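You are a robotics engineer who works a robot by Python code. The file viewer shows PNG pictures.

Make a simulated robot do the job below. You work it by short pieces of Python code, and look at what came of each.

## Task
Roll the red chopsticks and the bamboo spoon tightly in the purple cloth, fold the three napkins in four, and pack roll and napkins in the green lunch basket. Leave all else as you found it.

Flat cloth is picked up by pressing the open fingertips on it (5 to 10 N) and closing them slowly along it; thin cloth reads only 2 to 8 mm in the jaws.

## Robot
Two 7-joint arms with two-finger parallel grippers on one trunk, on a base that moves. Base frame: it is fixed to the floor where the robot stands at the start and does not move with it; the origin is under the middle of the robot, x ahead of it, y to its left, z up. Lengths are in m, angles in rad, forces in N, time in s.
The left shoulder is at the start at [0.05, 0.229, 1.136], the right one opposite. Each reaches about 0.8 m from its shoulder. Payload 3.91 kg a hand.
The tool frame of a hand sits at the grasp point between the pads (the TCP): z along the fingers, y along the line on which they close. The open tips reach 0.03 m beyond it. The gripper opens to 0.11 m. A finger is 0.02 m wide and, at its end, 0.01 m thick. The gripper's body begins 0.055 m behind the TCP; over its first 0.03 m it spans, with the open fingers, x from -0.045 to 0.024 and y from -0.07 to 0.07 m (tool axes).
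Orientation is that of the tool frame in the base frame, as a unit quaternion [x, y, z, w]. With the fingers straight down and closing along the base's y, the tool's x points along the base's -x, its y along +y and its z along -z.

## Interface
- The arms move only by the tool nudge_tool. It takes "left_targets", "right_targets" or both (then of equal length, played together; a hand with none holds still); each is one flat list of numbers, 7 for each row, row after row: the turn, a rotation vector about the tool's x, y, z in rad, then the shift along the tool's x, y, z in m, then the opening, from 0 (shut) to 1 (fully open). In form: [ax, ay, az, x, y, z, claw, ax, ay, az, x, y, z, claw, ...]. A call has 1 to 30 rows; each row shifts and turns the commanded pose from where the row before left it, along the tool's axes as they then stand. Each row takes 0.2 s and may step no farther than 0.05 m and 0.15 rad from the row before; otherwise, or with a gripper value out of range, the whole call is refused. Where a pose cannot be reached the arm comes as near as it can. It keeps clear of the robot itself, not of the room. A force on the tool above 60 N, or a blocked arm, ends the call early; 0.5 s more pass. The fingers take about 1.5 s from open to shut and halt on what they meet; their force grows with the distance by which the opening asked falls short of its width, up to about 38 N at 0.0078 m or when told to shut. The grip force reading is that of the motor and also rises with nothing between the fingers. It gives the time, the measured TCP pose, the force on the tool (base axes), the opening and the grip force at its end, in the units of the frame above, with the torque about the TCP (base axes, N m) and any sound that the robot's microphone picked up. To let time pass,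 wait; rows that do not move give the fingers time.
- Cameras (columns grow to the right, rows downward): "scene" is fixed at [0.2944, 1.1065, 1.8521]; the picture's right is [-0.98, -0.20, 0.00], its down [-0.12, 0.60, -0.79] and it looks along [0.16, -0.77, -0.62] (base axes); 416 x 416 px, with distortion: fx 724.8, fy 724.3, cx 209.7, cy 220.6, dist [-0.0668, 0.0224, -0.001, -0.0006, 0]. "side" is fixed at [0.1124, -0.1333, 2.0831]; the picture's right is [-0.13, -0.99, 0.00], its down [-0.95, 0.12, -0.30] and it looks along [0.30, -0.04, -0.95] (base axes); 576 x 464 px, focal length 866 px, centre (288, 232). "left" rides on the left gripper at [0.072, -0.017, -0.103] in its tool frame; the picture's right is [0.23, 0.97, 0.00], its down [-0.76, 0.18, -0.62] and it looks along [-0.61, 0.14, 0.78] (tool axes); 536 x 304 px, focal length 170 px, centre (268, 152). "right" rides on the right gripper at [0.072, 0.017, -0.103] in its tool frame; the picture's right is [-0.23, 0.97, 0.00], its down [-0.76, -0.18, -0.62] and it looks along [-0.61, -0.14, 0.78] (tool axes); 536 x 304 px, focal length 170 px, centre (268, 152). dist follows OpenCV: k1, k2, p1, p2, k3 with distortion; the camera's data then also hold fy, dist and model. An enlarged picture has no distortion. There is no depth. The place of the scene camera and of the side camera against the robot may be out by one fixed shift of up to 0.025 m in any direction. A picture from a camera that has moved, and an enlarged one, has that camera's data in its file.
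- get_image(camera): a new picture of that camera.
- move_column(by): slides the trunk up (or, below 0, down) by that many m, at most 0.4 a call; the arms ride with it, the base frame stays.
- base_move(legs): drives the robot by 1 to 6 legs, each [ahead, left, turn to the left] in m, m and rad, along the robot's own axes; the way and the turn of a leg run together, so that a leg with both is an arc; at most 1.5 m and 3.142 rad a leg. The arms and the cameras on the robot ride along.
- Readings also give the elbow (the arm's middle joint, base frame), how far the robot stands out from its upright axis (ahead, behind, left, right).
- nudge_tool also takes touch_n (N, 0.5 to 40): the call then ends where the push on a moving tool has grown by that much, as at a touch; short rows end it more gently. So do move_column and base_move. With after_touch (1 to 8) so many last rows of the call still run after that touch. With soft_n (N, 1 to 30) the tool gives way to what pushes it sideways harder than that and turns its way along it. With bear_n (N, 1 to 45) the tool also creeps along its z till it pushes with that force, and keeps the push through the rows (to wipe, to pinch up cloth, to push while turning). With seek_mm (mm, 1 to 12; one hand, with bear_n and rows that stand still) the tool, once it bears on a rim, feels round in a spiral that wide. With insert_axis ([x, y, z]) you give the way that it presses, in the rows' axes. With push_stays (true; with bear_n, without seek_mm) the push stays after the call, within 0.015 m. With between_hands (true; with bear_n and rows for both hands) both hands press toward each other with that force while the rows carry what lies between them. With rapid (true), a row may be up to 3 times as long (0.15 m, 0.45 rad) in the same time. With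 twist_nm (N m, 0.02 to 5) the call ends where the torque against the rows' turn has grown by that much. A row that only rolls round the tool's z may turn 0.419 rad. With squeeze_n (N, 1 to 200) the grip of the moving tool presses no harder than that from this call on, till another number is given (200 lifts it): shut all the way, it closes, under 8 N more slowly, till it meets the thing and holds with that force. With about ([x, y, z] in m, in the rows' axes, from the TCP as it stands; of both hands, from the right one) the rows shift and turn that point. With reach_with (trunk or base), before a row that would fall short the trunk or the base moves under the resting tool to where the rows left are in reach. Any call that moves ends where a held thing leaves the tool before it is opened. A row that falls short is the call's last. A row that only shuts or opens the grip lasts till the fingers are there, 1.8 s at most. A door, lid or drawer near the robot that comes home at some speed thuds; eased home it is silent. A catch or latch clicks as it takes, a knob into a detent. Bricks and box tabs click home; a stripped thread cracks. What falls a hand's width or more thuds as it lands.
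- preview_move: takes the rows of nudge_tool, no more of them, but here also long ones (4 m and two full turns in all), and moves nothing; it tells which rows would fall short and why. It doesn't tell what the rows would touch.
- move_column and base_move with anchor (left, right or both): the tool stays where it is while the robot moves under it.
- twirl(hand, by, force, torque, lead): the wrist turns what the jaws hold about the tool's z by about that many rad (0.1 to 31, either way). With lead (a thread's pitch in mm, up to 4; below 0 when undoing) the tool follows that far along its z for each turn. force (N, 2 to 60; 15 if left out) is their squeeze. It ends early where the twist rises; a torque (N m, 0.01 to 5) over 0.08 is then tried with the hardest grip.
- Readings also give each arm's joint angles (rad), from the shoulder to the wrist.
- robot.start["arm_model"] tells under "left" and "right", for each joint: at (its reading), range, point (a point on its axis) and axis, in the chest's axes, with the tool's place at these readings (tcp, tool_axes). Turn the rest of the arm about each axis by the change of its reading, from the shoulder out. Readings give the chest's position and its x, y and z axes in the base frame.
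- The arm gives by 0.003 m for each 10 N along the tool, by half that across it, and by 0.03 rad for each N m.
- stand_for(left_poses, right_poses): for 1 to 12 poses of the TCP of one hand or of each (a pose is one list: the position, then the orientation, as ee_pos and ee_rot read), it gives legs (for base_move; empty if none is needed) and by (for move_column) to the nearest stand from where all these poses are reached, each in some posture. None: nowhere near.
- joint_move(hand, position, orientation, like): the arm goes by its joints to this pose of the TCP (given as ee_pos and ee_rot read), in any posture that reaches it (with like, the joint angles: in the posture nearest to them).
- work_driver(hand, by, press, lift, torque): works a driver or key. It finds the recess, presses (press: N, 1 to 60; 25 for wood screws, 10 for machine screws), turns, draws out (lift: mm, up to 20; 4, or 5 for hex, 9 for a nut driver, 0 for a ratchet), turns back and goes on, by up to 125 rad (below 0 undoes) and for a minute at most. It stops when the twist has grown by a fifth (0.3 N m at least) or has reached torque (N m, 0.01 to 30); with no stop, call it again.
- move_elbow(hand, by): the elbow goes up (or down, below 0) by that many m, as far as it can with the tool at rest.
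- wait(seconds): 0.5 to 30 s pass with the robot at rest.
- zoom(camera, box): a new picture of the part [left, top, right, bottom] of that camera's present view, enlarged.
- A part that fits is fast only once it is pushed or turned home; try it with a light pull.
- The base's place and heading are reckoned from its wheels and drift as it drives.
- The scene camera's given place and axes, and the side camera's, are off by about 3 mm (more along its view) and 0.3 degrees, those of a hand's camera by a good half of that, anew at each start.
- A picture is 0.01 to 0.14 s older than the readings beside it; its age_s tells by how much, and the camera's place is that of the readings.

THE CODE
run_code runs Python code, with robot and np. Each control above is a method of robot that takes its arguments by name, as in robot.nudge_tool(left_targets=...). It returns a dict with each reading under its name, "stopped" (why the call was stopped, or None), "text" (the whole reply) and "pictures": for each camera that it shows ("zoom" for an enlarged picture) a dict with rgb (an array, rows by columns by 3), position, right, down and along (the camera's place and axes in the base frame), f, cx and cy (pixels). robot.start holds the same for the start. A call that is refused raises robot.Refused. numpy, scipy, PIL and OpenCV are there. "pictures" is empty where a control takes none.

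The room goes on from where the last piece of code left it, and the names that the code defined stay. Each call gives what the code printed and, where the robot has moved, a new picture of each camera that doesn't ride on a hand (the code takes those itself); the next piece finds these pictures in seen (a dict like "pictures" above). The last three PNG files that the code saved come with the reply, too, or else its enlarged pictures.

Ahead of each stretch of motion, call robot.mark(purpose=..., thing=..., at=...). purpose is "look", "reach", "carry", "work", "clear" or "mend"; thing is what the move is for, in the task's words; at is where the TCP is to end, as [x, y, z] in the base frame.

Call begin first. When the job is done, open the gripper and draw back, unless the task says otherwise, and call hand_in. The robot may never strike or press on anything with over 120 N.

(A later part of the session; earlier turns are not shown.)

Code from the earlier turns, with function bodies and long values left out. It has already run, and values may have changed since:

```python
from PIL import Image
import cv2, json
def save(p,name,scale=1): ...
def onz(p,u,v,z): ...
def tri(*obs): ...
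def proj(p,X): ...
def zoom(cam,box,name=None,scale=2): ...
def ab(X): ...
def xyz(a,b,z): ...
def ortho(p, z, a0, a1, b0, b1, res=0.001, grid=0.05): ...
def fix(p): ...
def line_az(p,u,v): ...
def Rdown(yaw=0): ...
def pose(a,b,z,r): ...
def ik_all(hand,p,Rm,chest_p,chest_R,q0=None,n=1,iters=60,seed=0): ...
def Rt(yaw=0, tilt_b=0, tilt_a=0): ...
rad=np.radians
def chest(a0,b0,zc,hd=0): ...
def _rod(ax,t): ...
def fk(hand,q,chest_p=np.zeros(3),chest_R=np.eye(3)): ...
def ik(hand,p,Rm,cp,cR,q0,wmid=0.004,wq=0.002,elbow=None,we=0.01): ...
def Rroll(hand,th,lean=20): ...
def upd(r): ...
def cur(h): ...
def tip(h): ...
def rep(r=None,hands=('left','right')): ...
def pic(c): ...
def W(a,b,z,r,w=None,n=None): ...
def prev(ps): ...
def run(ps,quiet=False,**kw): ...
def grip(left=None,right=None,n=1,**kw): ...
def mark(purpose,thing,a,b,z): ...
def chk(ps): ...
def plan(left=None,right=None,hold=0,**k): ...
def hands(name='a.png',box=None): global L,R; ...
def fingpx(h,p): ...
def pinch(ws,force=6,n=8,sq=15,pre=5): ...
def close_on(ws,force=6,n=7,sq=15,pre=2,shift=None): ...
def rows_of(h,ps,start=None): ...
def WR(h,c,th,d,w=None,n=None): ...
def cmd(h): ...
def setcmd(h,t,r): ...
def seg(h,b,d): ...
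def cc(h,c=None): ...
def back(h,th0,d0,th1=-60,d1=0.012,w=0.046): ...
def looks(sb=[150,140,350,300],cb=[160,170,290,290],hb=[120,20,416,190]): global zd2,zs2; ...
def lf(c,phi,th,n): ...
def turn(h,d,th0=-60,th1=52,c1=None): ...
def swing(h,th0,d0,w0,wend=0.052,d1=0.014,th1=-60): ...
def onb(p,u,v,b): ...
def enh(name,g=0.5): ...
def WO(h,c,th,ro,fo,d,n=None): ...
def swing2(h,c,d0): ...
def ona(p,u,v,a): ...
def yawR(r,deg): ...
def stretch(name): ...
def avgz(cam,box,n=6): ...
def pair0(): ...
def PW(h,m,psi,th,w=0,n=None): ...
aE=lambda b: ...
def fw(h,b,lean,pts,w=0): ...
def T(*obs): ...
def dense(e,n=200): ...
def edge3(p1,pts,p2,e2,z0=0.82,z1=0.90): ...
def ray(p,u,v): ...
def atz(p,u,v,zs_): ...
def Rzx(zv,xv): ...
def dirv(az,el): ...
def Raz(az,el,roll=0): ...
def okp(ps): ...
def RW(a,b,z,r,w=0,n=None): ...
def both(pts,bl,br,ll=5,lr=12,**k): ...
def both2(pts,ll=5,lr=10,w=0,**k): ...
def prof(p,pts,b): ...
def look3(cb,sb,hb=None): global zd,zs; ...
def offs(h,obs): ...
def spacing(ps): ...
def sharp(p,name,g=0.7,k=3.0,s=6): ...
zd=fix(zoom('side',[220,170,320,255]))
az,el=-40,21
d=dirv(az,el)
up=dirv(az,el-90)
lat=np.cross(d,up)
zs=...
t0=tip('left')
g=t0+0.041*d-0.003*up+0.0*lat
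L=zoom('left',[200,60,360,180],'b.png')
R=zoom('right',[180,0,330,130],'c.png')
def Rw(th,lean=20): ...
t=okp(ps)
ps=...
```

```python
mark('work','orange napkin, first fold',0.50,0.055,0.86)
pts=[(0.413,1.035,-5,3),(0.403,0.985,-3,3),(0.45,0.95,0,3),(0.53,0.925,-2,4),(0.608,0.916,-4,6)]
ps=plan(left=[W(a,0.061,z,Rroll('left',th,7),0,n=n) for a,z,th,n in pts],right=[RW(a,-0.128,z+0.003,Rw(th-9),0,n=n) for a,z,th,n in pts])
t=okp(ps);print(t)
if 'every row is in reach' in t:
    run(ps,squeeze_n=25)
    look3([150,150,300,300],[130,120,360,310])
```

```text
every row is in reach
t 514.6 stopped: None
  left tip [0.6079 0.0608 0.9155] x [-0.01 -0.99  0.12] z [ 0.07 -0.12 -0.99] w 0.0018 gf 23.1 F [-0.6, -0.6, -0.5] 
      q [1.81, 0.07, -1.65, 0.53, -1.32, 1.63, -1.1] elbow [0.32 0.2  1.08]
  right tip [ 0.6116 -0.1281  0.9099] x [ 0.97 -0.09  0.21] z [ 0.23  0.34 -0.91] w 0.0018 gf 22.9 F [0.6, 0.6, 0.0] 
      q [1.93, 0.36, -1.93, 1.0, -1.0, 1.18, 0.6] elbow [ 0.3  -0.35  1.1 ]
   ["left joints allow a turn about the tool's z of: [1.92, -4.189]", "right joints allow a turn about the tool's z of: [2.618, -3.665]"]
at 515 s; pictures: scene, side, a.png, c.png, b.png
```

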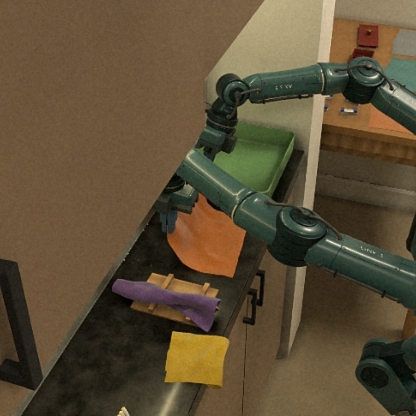

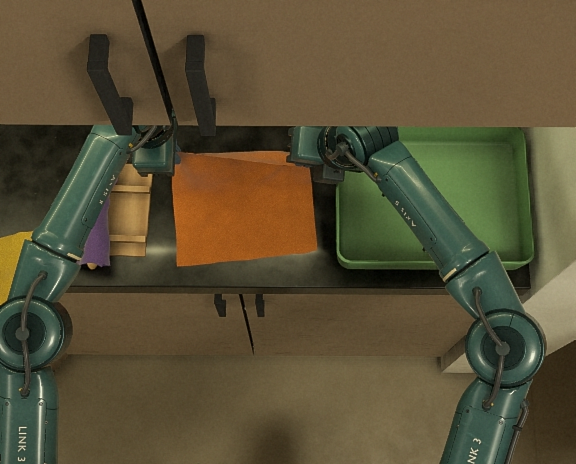

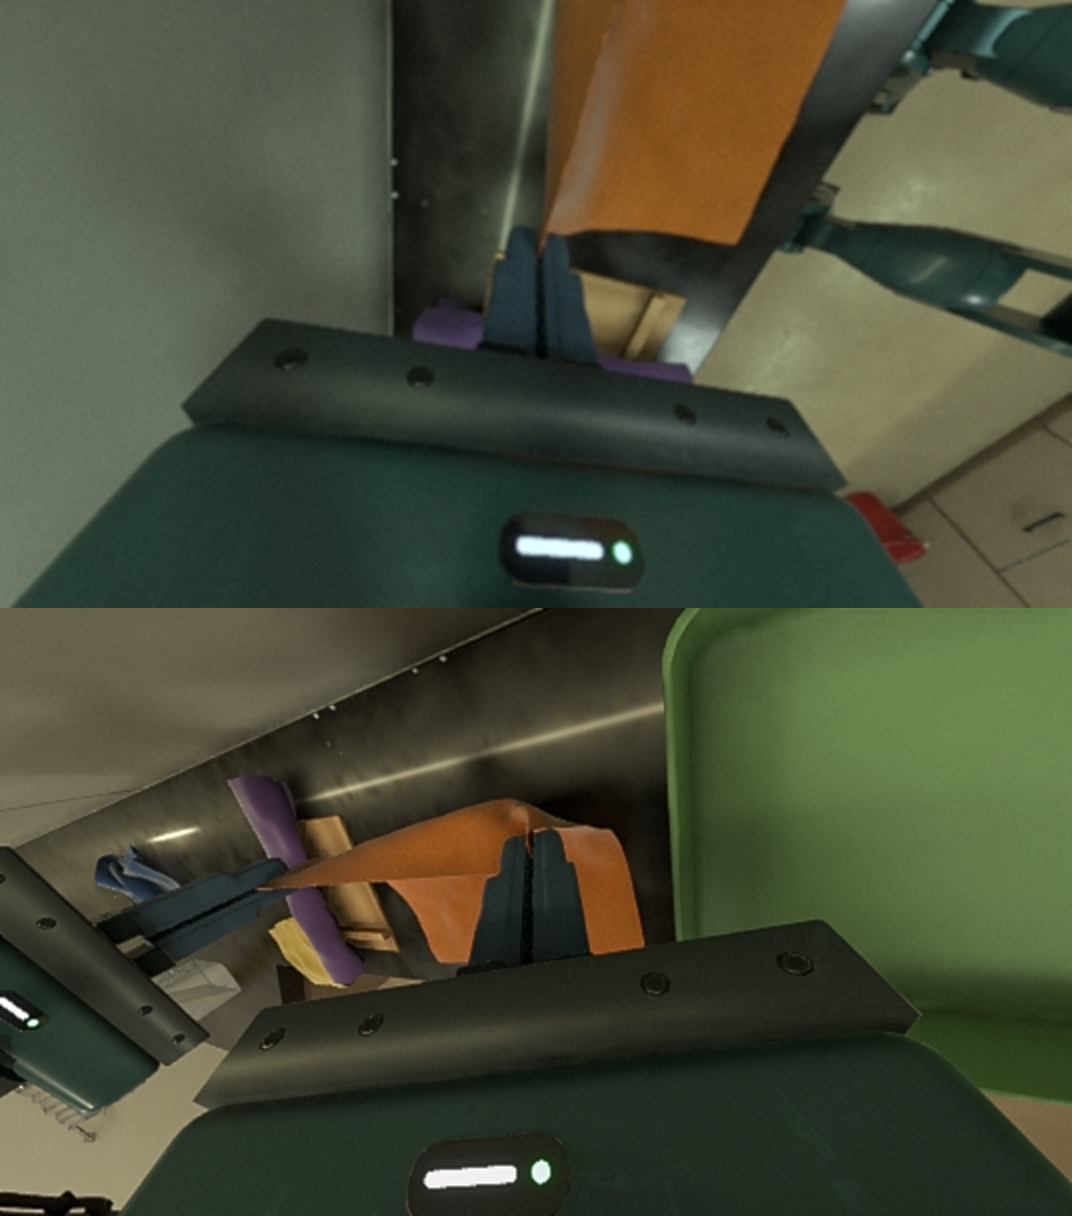

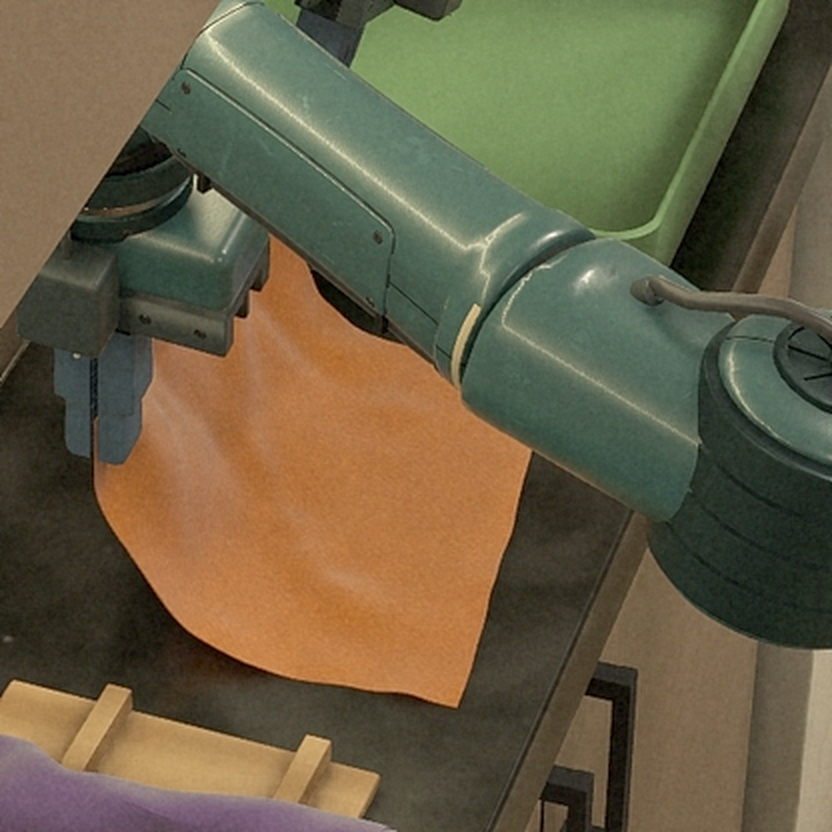

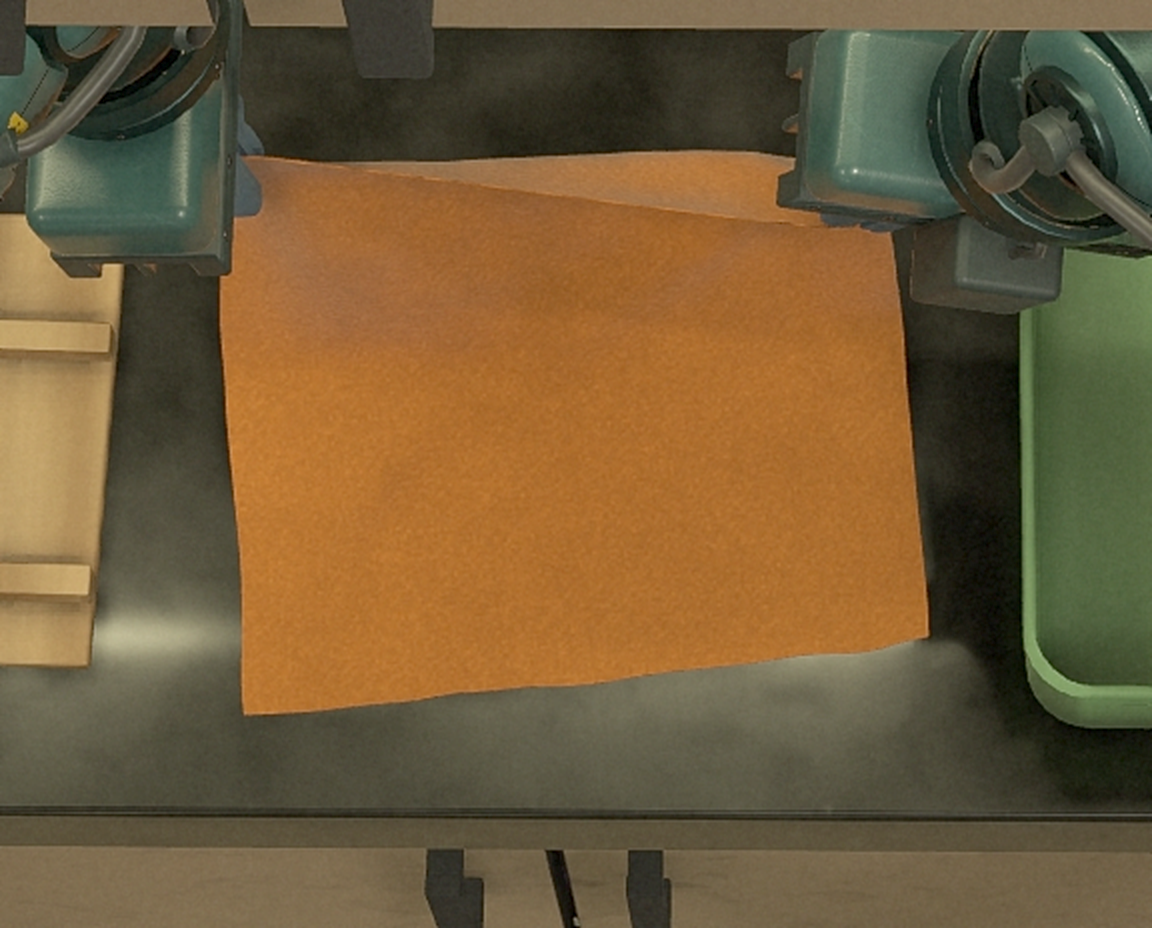

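```python
cl=atz(zd,244,715,0.826)[0];cr=atz(zd,928,636,0.826)[0];print(cl,cr,np.linalg.norm(cl-cr),atz(L,738,244,0.826))
print('right side',atz(zd,908,400,0.826),atz(zd,900,310,0.83),'left side',atz(zd,228,420,0.826))
P=prof(zs,[(95,420),(94,470),(102,505),(135,560),(165,605),(200,640),(280,675),(400,693),(458,707)],0.066)
P=prof(zs,[(533,452),(470,400),(420,355),(360,330),(325,305),(305,270),(290,240)],-0.146)
```

```text
[0.4674 0.0643 0.826 ] [ 0.4929 -0.1477  0.826 ] 0.21352810119513543 [array([0.4668, 0.0599, 0.826 ])]
right side [array([ 0.5707, -0.1421,  0.826 ])] [array([ 0.5996, -0.1397,  0.83  ])] left side [array([0.564, 0.073, 0.826])]
[[0.609, 0.931], [0.61, 0.907], [0.608, 0.891], [0.595, 0.867], [0.583, 0.847], [0.569, 0.833], [0.537, 0.825], [0.488, 0.829], [0.465, 0.829]] len 0.2163
[[0.496, 0.783], [0.525, 0.805], [0.547, 0.823], [0.574, 0.83], [0.59, 0.84], [0.599, 0.856], [0.606, 0.87]] len 0.1454
at 515 s; pictures: none, as the robot has not moved
```

```python
mark('work','orange napkin, first fold',0.46,0.056,0.86)
def Rw2(th,lean,yaw=0): return yawR(Rw(th,lean),yaw)
pl=[(0.578,0.066,0.912,-14,3),(0.543,0.063,0.902,-26,3),(0.512,0.059,0.883,-38,3),(0.493,0.057,0.863,-46,3)]
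pr_=[(0.598,-0.122,0.916,-10,3),(0.566,-0.124,0.906,-6,3),(0.535,-0.128,0.886,-3,3),(0.514,-0.131,0.866,0,3)]
ps=plan(left=[W(a,b,z,yawR(Rroll('left',th,6),6),0,n=n) for a,b,z,th,n in pl],right=[RW(a,b,z,Rw2(th,19,6),0,n=n) for a,b,z,th,n in pr_])
t=okp(ps);print(t,spacing(ps))
if 'every row is in reach' in t:
    run(ps,squeeze_n=25)
    look3([165,180,285,300],[140,150,350,320],[130,0,406,170])
```

```text
every row is in reach [0.189 0.189 0.189 0.189 0.189 0.189 0.188 0.188 0.188 0.188 0.189 0.189
 0.189 0.189]
t 518.0 stopped: None
  left tip [0.493  0.0576 0.8632] x [ 0.03 -1.    0.08] z [ 0.72 -0.03 -0.69] w 0.0018 gf 23.1 F [-0.7, -2.4, -2.0] 
      q [1.93, 0.56, -1.93, 2.08, -2.23, 1.25, 0.2] elbow [0.28 0.35 1.09]
  right tip [ 0.5159 -0.1317  0.8578] x [ 0.99  0.11 -0.  ] z [-0.04  0.32 -0.95] w 0.0018 gf 23.0 F [1.0, 1.0, -0.4] 
      q [1.92, 0.49, -1.95, 1.29, -0.94, 1.27, 0.56] elbow [ 0.29 -0.39  1.09]
   ["left joints allow a turn about the tool's z of: [3.665, -3.665]", "right joints allow a turn about the tool's z of: [2.618, -3.665]"]
at 518 s; pictures: scene, side, a.png, c.png, b.png
```

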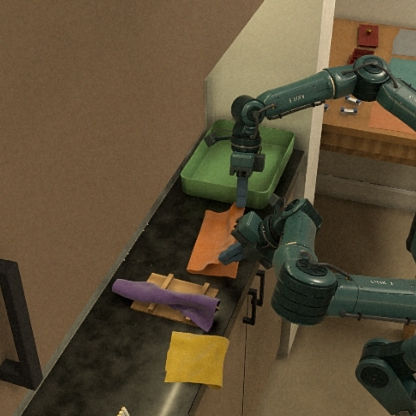

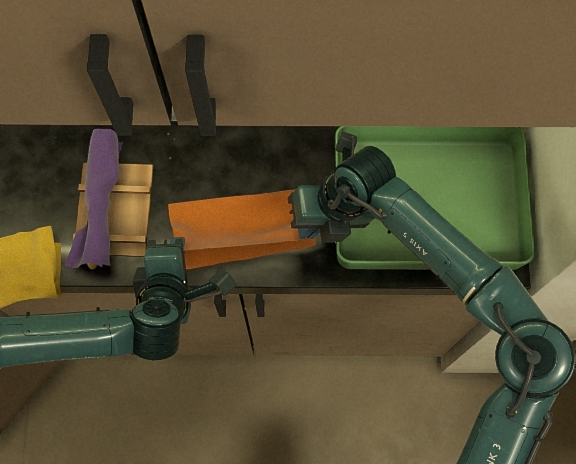

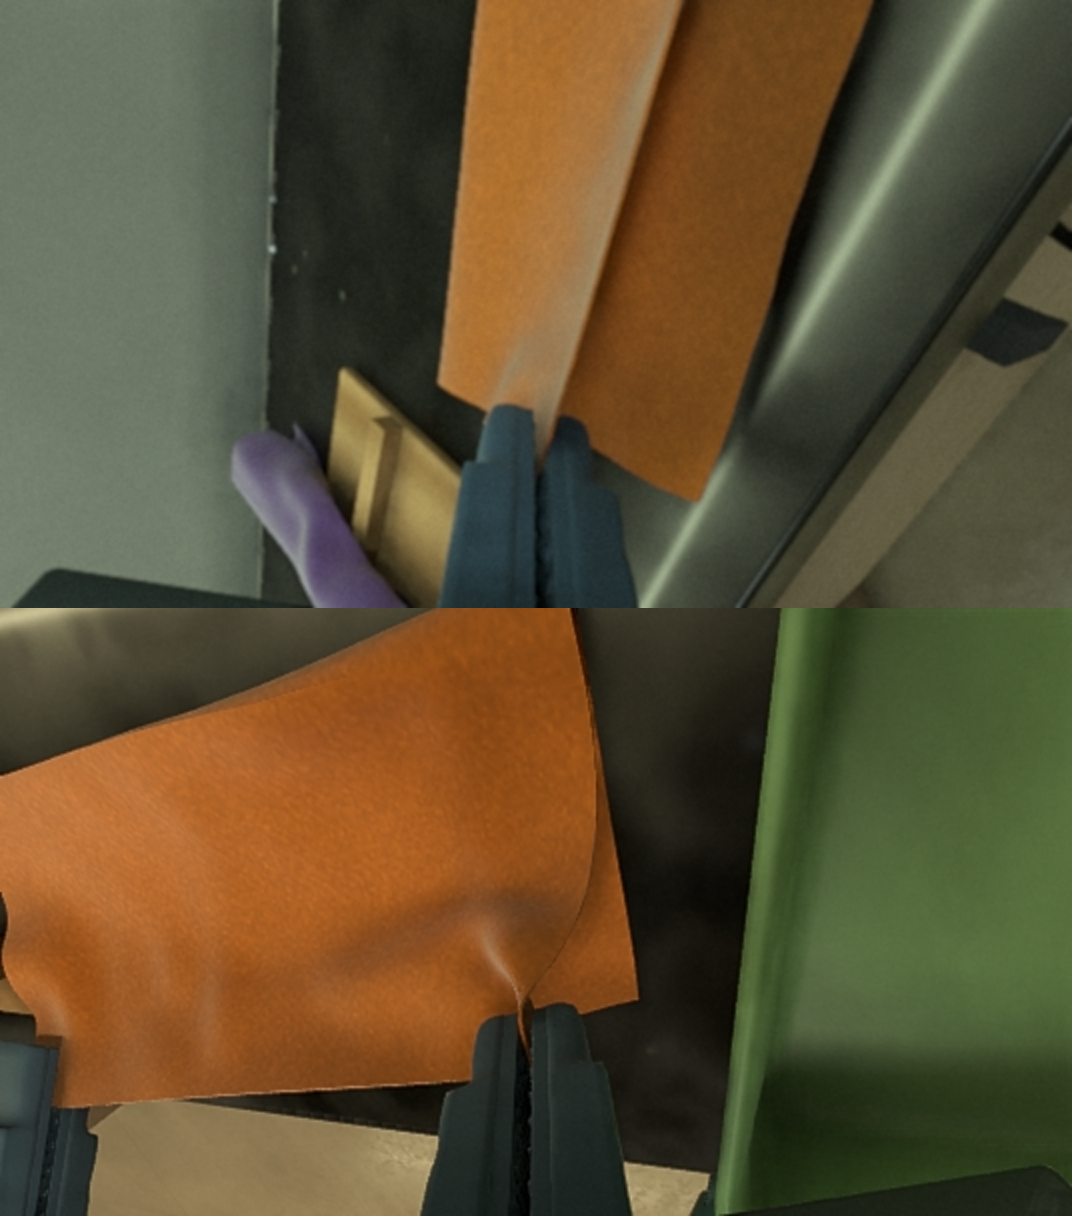

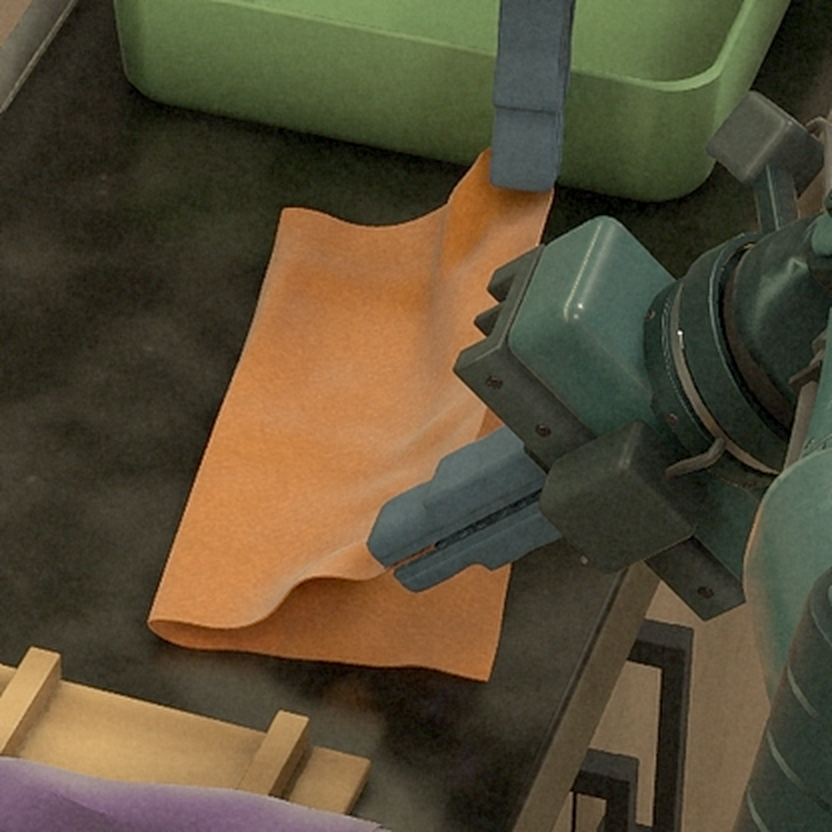

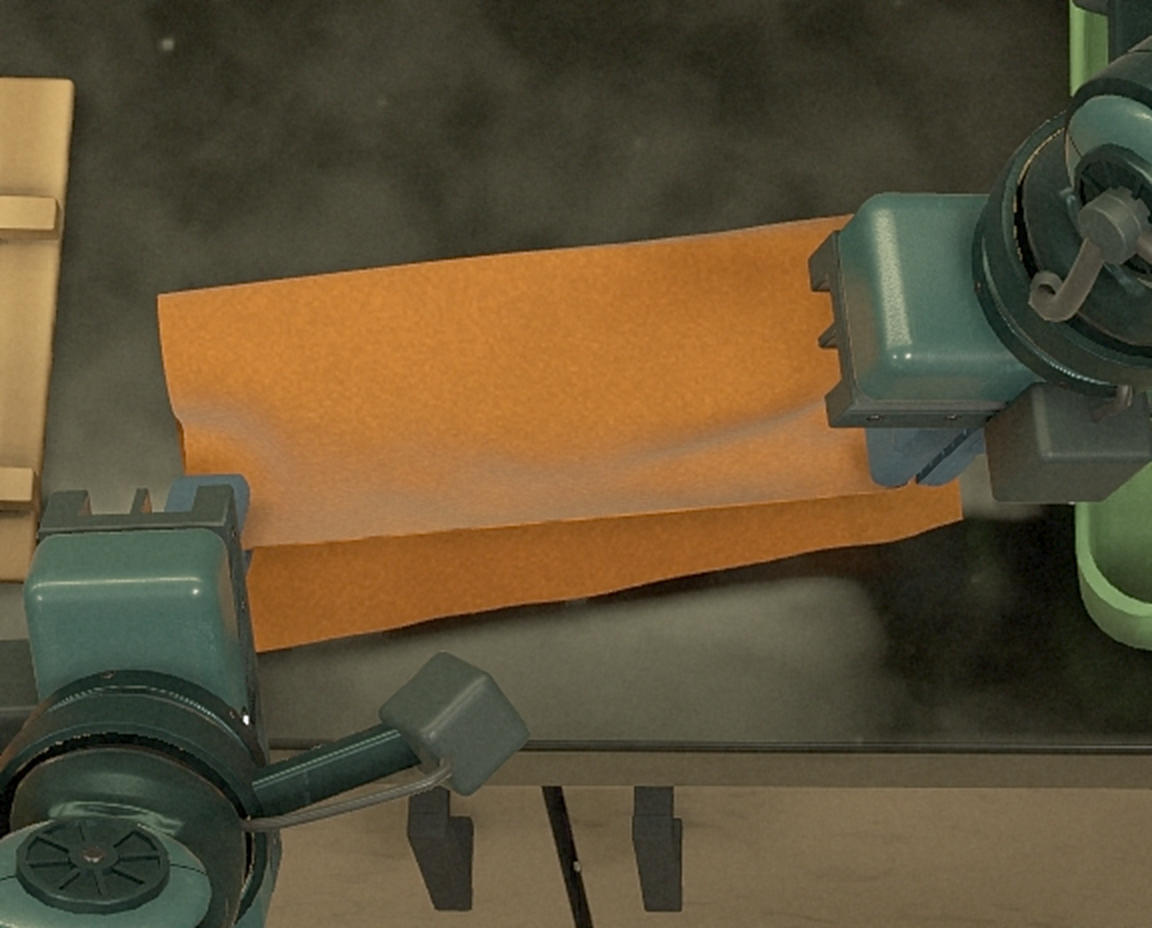

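```python
print('LL',atz(L,699,502,0.826),'LR',atz(R,638,392,0.8175),atz(zd,962,519,0.826))
print('fold',atz(zd,159,295,0.832),atz(zd,850,215,0.832))
P=prof(zs,[(148,626),(160,620),(200,626),(240,625),(275,610),(300,585),(330,576),(360,578),(385,571),(425,552)],0.072)
```

```text
LL [array([0.4622, 0.0636, 0.826 ])] LR [array([ 0.5086, -0.1487,  0.8175])] [array([ 0.501 , -0.1457,  0.826 ])]
fold [array([0.5651, 0.0803, 0.832 ])] [array([ 0.5891, -0.1146,  0.832 ])]
[[0.567, 0.825], [0.563, 0.829], [0.55, 0.83], [0.537, 0.834], [0.525, 0.843], [0.517, 0.856], [0.508, 0.862], [0.498, 0.864], [0.49, 0.869], [0.478, 0.88]] len 0.1087
at 518 s; pictures: none, as the robot has not moved
```

```python
pl=[(0.515,0.060,0.886,-38,2),(0.548,0.064,0.904,-26,2),(0.585,0.069,0.912,-12,3),(0.575,0.068,0.912,-14,2),(0.543,0.065,0.902,-26,3),(0.512,0.060,0.883,-38,3),(0.491,0.057,0.861,-46,3)]
pr_=[(0.540,-0.127,0.888,-4,2),(0.580,-0.121,0.902,-10,2),(0.622,-0.115,0.897,-17,3),(0.606,-0.117,0.896,-14,2),(0.576,-0.121,0.891,-8,3),(0.546,-0.125,0.877,-3,3),(0.524,-0.128,0.859,0,3)]
ps=plan(left=[W(a,b,z,yawR(Rroll('left',th,6),8),0,n=n) for a,b,z,th,n in pl],right=[RW(a,b,z,Rw2(th,19,8),0,n=n) for a,b,z,th,n in pr_])
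t=okp(ps);print(t,spacing(ps))
if 'every row is in reach' in t:
    run(ps,squeeze_n=25)
    look3([165,180,285,300],[140,150,350,320],[130,0,406,170])
```

```text
every row is in reach [0.19  0.189 0.189 0.188 0.188 0.188 0.188 0.188 0.188 0.188 0.189 0.189
 0.189 0.189 0.189 0.188 0.188 0.188 0.188 0.188]
t 522.4 stopped: None
  left tip [0.4913 0.0569 0.8603] x [ 0.06 -1.    0.07] z [ 0.72 -0.01 -0.69] w 0.0018 gf 22.8 F [-0.7, -2.5, -2.1] 
      q [1.95, 0.53, -1.96, 2.07, -2.21, 1.26, 0.24] elbow [0.28 0.34 1.1 ]
  right tip [ 0.5269 -0.1282  0.8502] x [0.99 0.14 0.  ] z [-0.04  0.33 -0.94] w 0.0018 gf 22.9 F [0.7, 0.3, -0.2] 
      q [1.88, 0.45, -1.95, 1.22, -0.93, 1.28, 0.5] elbow [ 0.3  -0.38  1.09]
   ["left joints allow a turn about the tool's z of: [3.665, -3.491]", "right joints allow a turn about the tool's z of: [2.793, -3.491]"]
at 522 s; pictures: scene, side, a.png, c.png, b.png
```

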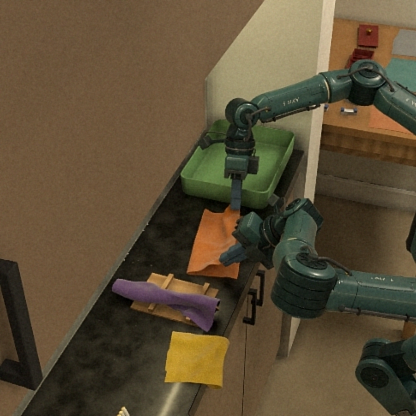

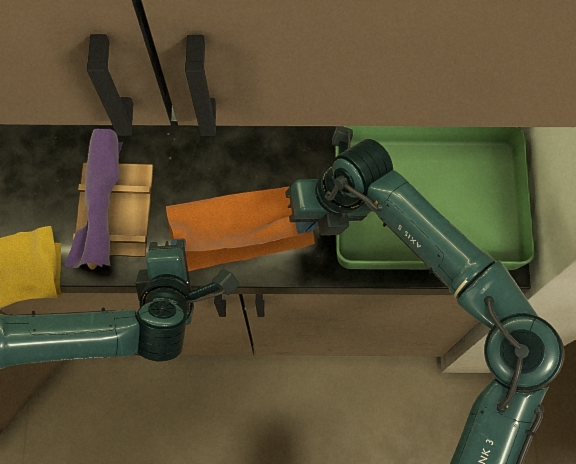

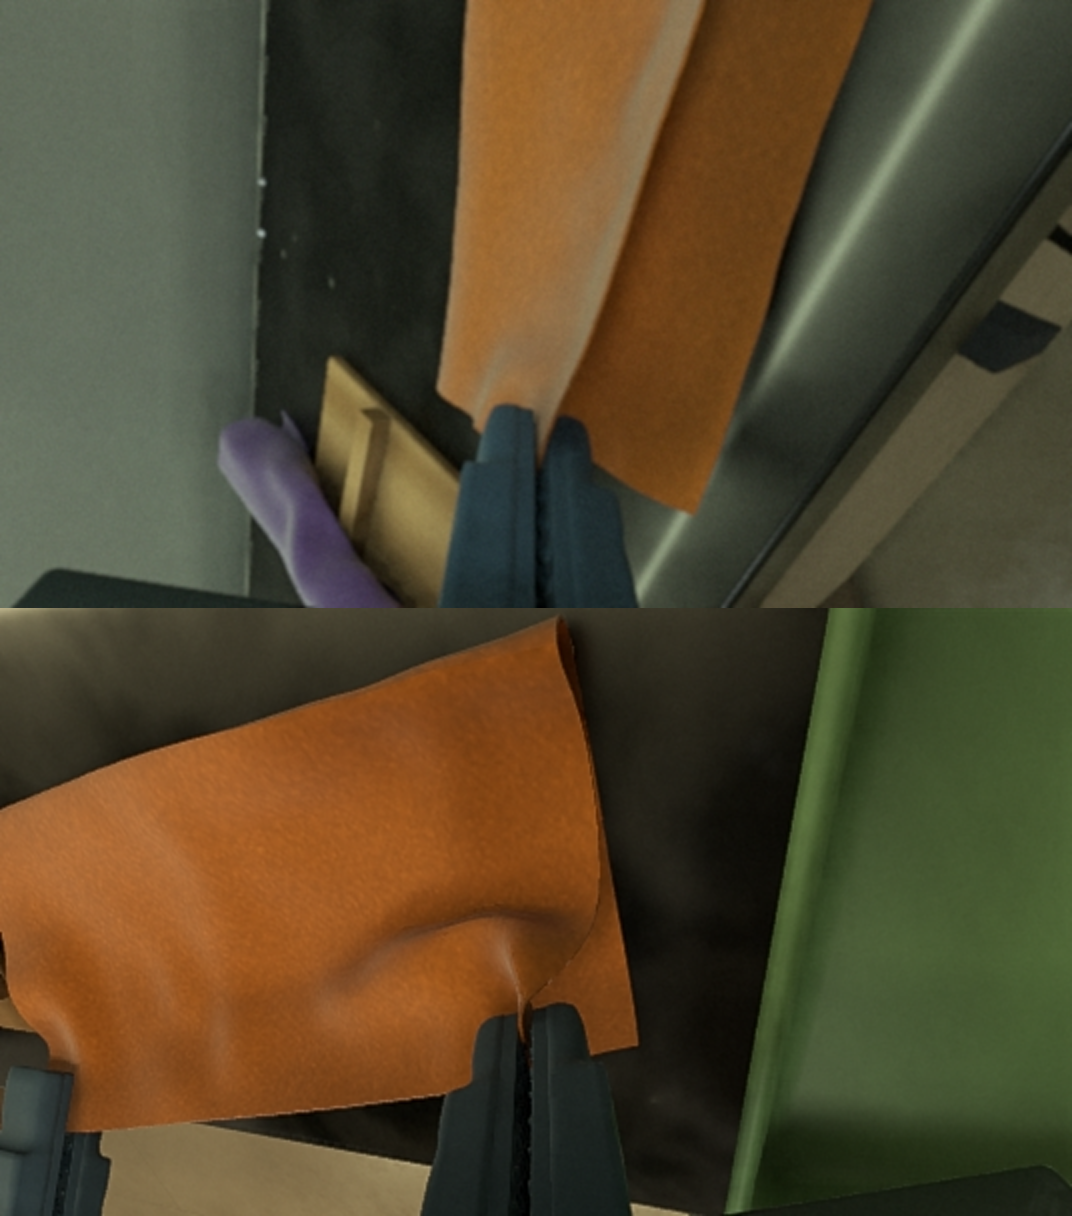

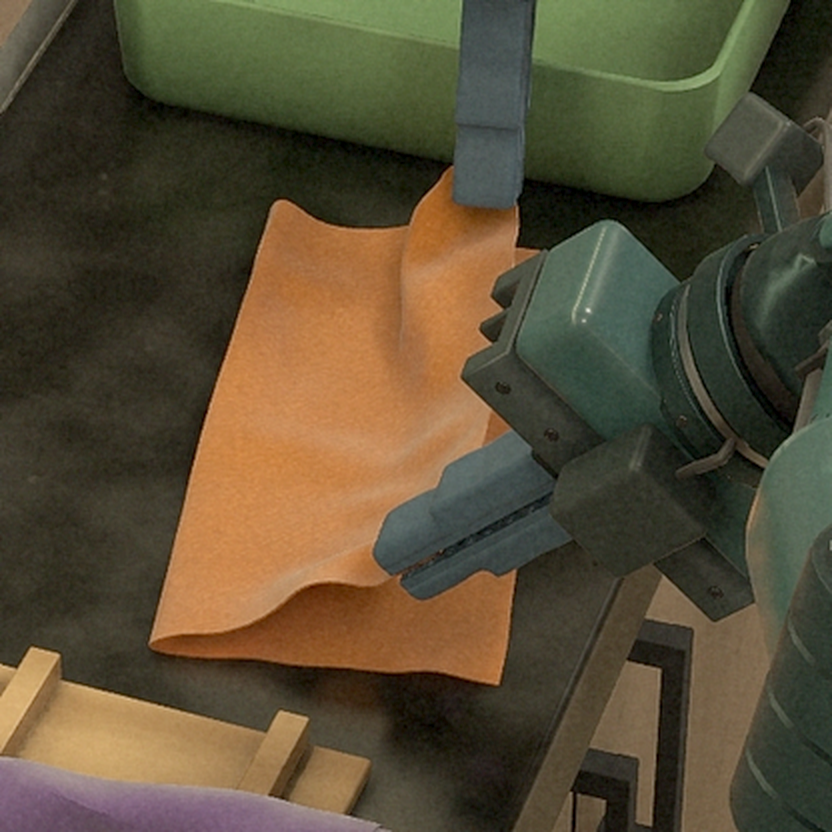

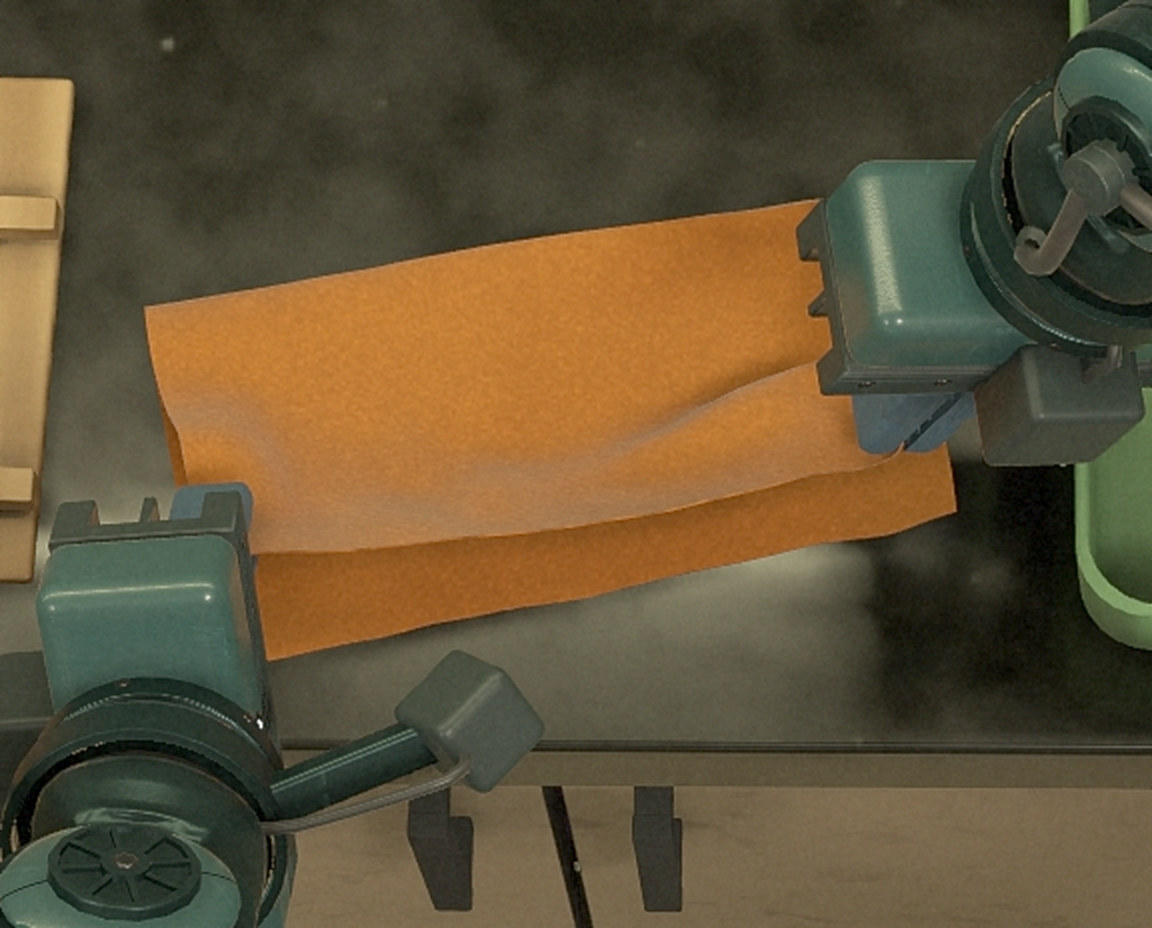

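```python
print('LL',atz(L,696,514,0.826),'LR',atz(R,638,438,0.8175),atz(zd,957,511,0.826))
print('fold',atz(zd,145,307,0.83),atz(zd,815,200,0.833),'R',atz(R,558,10,0.828),atz(zs,278,200,0.84))
```

```text
LL [array([0.4585, 0.0638, 0.826 ])] LR [array([ 0.5094, -0.147 ,  0.8175])] [array([ 0.5034, -0.1443,  0.826 ])]
fold [array([0.5622, 0.0843, 0.83  ])] [array([ 0.5932, -0.1047,  0.833 ])] R [array([ 0.6061, -0.133 ,  0.828 ])] [array([ 0.5929, -0.1284,  0.84  ])]
at 522 s; pictures: none, as the robot has not moved
```

```python
mark('work','orange napkin, first fold',0.448,0.058,0.86)
ps=plan(left=[W(0.473,0.059,0.843,yawR(Rroll('left',-56,6),10),0,n=4)],right=[RW(0.506,-0.129,0.837,Rw2(0,18,10),0,n=4)])
t=okp(ps);print(t)
assert 'every row is in reach' in t
r=run(ps,squeeze_n=25)
assert not r['stopped']
grip(left=0.012,right=0.012)
R=zoom('right',[130,0,406,170],'c.png')
mark('reach','orange napkin, middle of the halved strip',0.53,-0.03,0.89)
ps=plan(left=[W(0.448,0.058,0.847,yawR(Rroll('left',-46,5),10),0.014,n=4),W(0.445,0.052,0.88,yawR(Rroll('left',-30,3),22),0.03,n=3),W(0.495,0.0,0.90,yawR(Rroll('left',-10,0),62),0.04,n=6),W(0.535,-0.03,0.875,Rt(np.pi+rad(10)),0.04,n=6)],
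        right=[RW(0.505,-0.141,0.848,Rw2(0,18,10),0.014,n=4),RW(0.50,-0.16,0.90,Rw2(-5,22,15),0.02,n=3),RW(0.47,-0.22,0.96,Raz(50,58,25),0.04,n=6),RW(0.45,-0.22,0.97,Raz(55,48),0.04,n=6)])
t=okp(ps);print(t)
if 'every row is in reach' in t:
    run(ps)
    L=pic('left');save(L,'a.png',2);zd=fix(zoom('side',[140,150,350,320],'b.png'))
```

```text
every row is in reach
t 523.9 stopped: None
  left tip [0.4729 0.0586 0.8432] x [ 0.08 -1.    0.05] z [ 0.83  0.04 -0.56] w 0.0018 gf 23.3 F [-0.3, -2.9, -1.8] 
      q [1.9, 0.47, -2.04, 2.2, -2.5, 1.43, 0.48] elbow [0.29 0.32 1.09]
  right tip [ 0.5096 -0.1289  0.8284] x [ 0.99  0.17 -0.  ] z [-0.06  0.3  -0.95] w 0.0018 gf 22.4 F [0.8, 1.2, -0.1] 
      q [1.87, 0.48, -1.97, 1.32, -0.97, 1.23, 0.52] elbow [ 0.29 -0.39  1.08]
   ["left joints allow a turn about the tool's z of: [4.014, -3.142]", "right joints allow a turn about the tool's z of: [2.793, -3.491]"]
t 524.5 stopped: None
  left tip [0.473  0.0586 0.8432] x [ 0.08 -1.    0.05] z [ 0.83  0.04 -0.56] w 0.0119 gf 0.0 F [-0.5, -2.6, -1.6] 
      q [1.9, 0.47, -2.04, 2.2, -2.49, 1.43, 0.48] elbow [0.29 0.32 1.09]
  right tip [ 0.5097 -0.129   0.8283] x [ 0.99  0.17 -0.  ] z [-0.06  0.3  -0.95] w 0.0117 gf 0.2 F [0.6, 0.6, -0.2] 
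      q [1.87, 0.48, -1.97, 1.32, -0.97, 1.23, 0.52] elbow [ 0.29 -0.39  1.08]
   ["left joints allow a turn about the tool's z of: [4.014, -3.142]", "right joints allow a turn about the tool's z of: [2.793, -3.491]"]
every row is in reach
t 529.2 stopped: None
  left tip [ 0.5354 -0.0304  0.8745] x [0.98 0.17 0.  ] z [ 0. -0. -1.] w 0.0398 gf 0.1 F [-0.4, -0.3, 0.0] 
      q [1.79, 0.0, -1.69, 0.86, -1.33, 1.62, 1.02] elbow [0.32 0.18 1.07]
  right tip [ 0.4533 -0.2203  0.9611] x [0.42 0.61 0.67] z [ 0.39  0.55 -0.74] w 0.0396 gf 0.0 F [0.0, 0.6, -0.2] 
      q [2.07, 1.16, -1.78, 1.95, -1.17, 1.01, -0.2] elbow [ 0.15 -0.54  1.07]
   ["left joints allow a turn about the tool's z of: [4.014, -1.92]", "right joints allow a turn about the tool's z of: [3.491, -2.793]"]
at 529 s; pictures: scene, side, c.png, a.png, b.png
```

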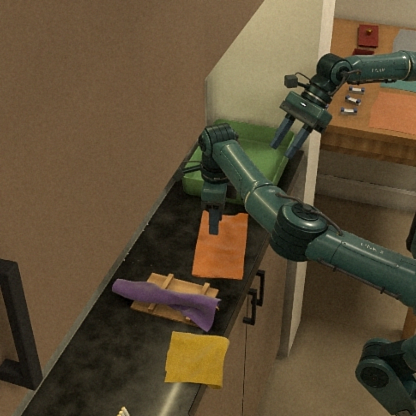

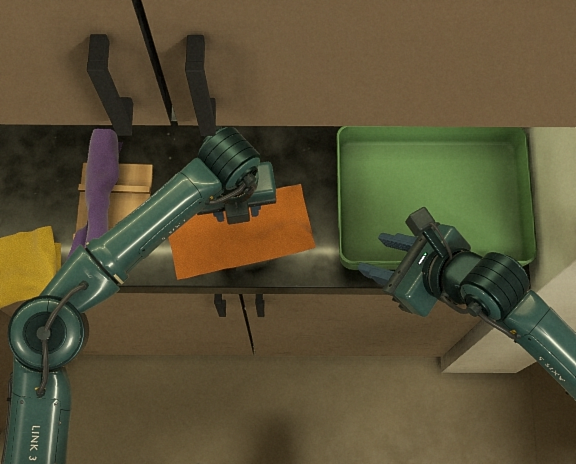

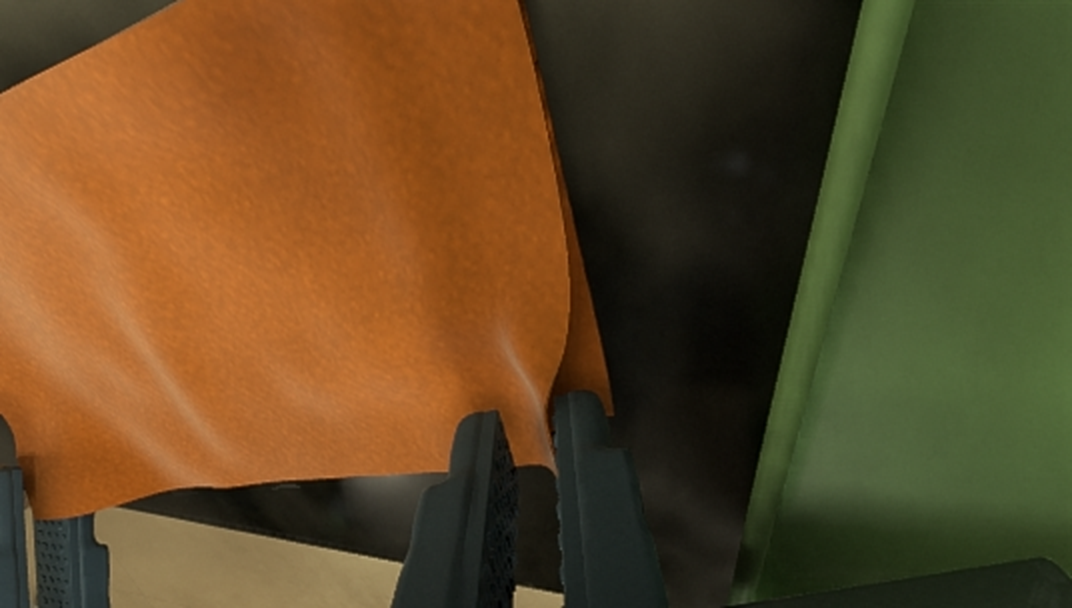

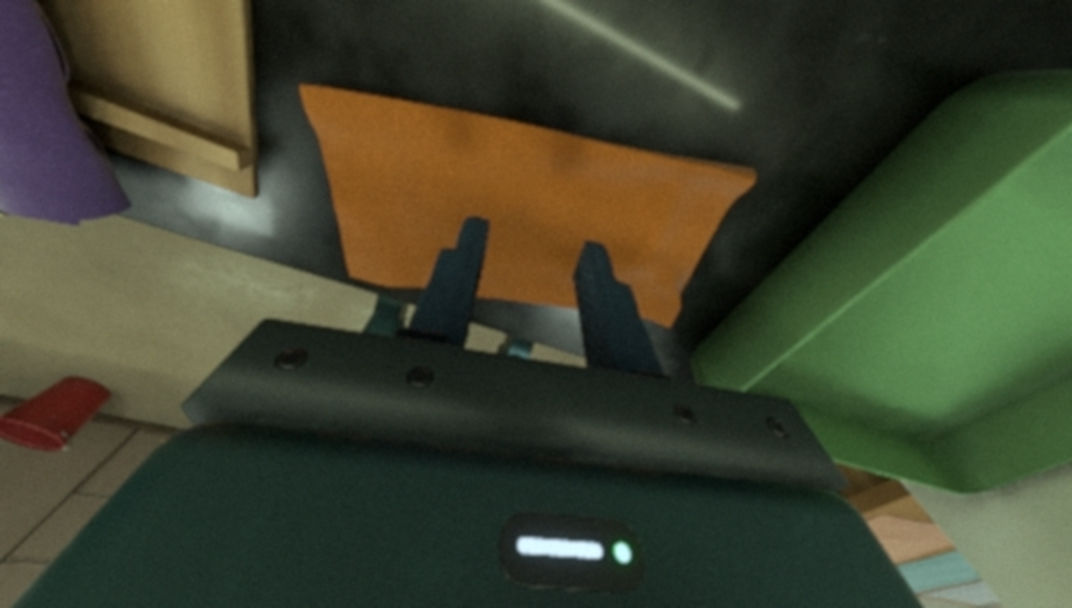

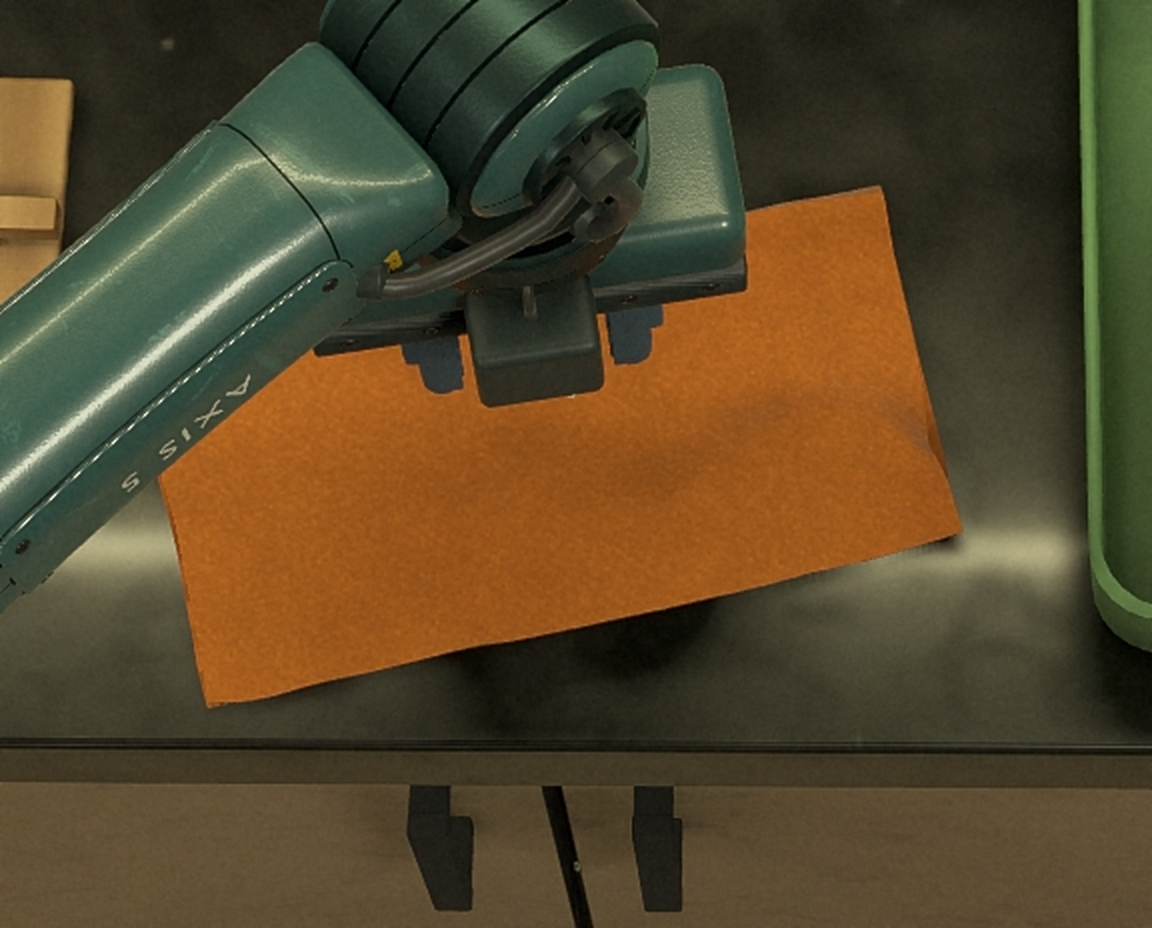

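```python
cs=[atz(L,300,84,0.832)[0],atz(L,756,172,0.836)[0],atz(L,349,277,0.828)[0],atz(L,672,327,0.829)[0]];print(cs,np.mean(cs,0))
print(atz(zd,881,186,0.836),atz(zd,208,708,0.828),atz(zd,963,531,0.829))
print('basket rim then/now',atz(zd,1072,100,0.888),atz(zd,1080,100,0.888),atz(zd,1077,560,0.888),atz(zd,1089,560,0.888))
v=(cs[0]+cs[2]-cs[1]-cs[3]);print(np.degrees(np.arctan2(v[1],v[0]))-90)
```

```text
[array([0.5474, 0.0876, 0.832 ]), array([ 0.5977, -0.1222,  0.836 ]), array([0.4456, 0.0611, 0.828 ]), array([ 0.4917, -0.1545,  0.829 ])] [ 0.5206  -0.032    0.83125]
[array([ 0.5963, -0.1233,  0.836 ])] [array([0.4462, 0.0624, 0.828 ])] [array([ 0.4967, -0.1458,  0.829 ])]
basket rim then/now [array([ 0.6019, -0.1747,  0.888 ])] [array([ 0.6019, -0.1769,  0.888 ])] [array([ 0.4714, -0.1739,  0.888 ])] [array([ 0.4714, -0.1771,  0.888 ])]
12.76816800557829
at 529 s; pictures: none, as the robot has not moved
```

```python
mark('work','orange napkin, second fold',0.527,-0.030,0.858)
rp=Rt(np.pi+rad(12.5))
ps=plan(left=[W(0.526,-0.030,0.831,rp,0.04,n=5)])
run(ps,quiet=True)
close_on({'left':0.04},force=6,n=9,sq=20)
mark('work','orange napkin, second fold',0.52,-0.03,0.99)
ps=plan(left=[W(0.526,-0.030,0.868,rp,0,n=5)])
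run(ps,squeeze_n=20)
L=pic('left');R=zoom('right',[150,0,310,120]);Image.fromarray(np.vstack([cv2.resize(p['rgb'],None,fx=2,fy=2,interpolation=cv2.INTER_CUBIC) for p in(L,R)])).save('a.png');enh('a.png',0.7)
zs=fix(zoom('scene',[170,190,280,300],'c.png'))
zd=fix(zoom('side',[160,170,330,300],'b.png'))
```

```text
t 535.0 stopped: None
  left tip [ 0.5255 -0.0301  0.8257] x [0.98 0.22 0.01] z [ 0.01  0.   -1.  ] w 0.002 gf 19.4 F [-0.7, 0.4, 5.7] 
      q [1.72, 0.04, -1.73, 0.97, -1.36, 1.53, 1.13] elbow [0.32 0.19 1.05]
   ["left joints allow a turn about the tool's z of: [4.014, -1.92]"]
t 536.7 stopped: None
  left tip [ 0.5261 -0.0299  0.8664] x [ 0.98  0.21 -0.01] z [-0.01  0.   -1.  ] w 0.0018 gf 19.4 F [-0.6, -0.1, -0.6] 
      q [1.78, 0.03, -1.69, 0.92, -1.33, 1.61, 1.1] elbow [0.32 0.19 1.07]
   ["left joints allow a turn about the tool's z of: [4.014, -1.92]"]
at 537 s; pictures: scene, side, a.png, c.png, b.png
```

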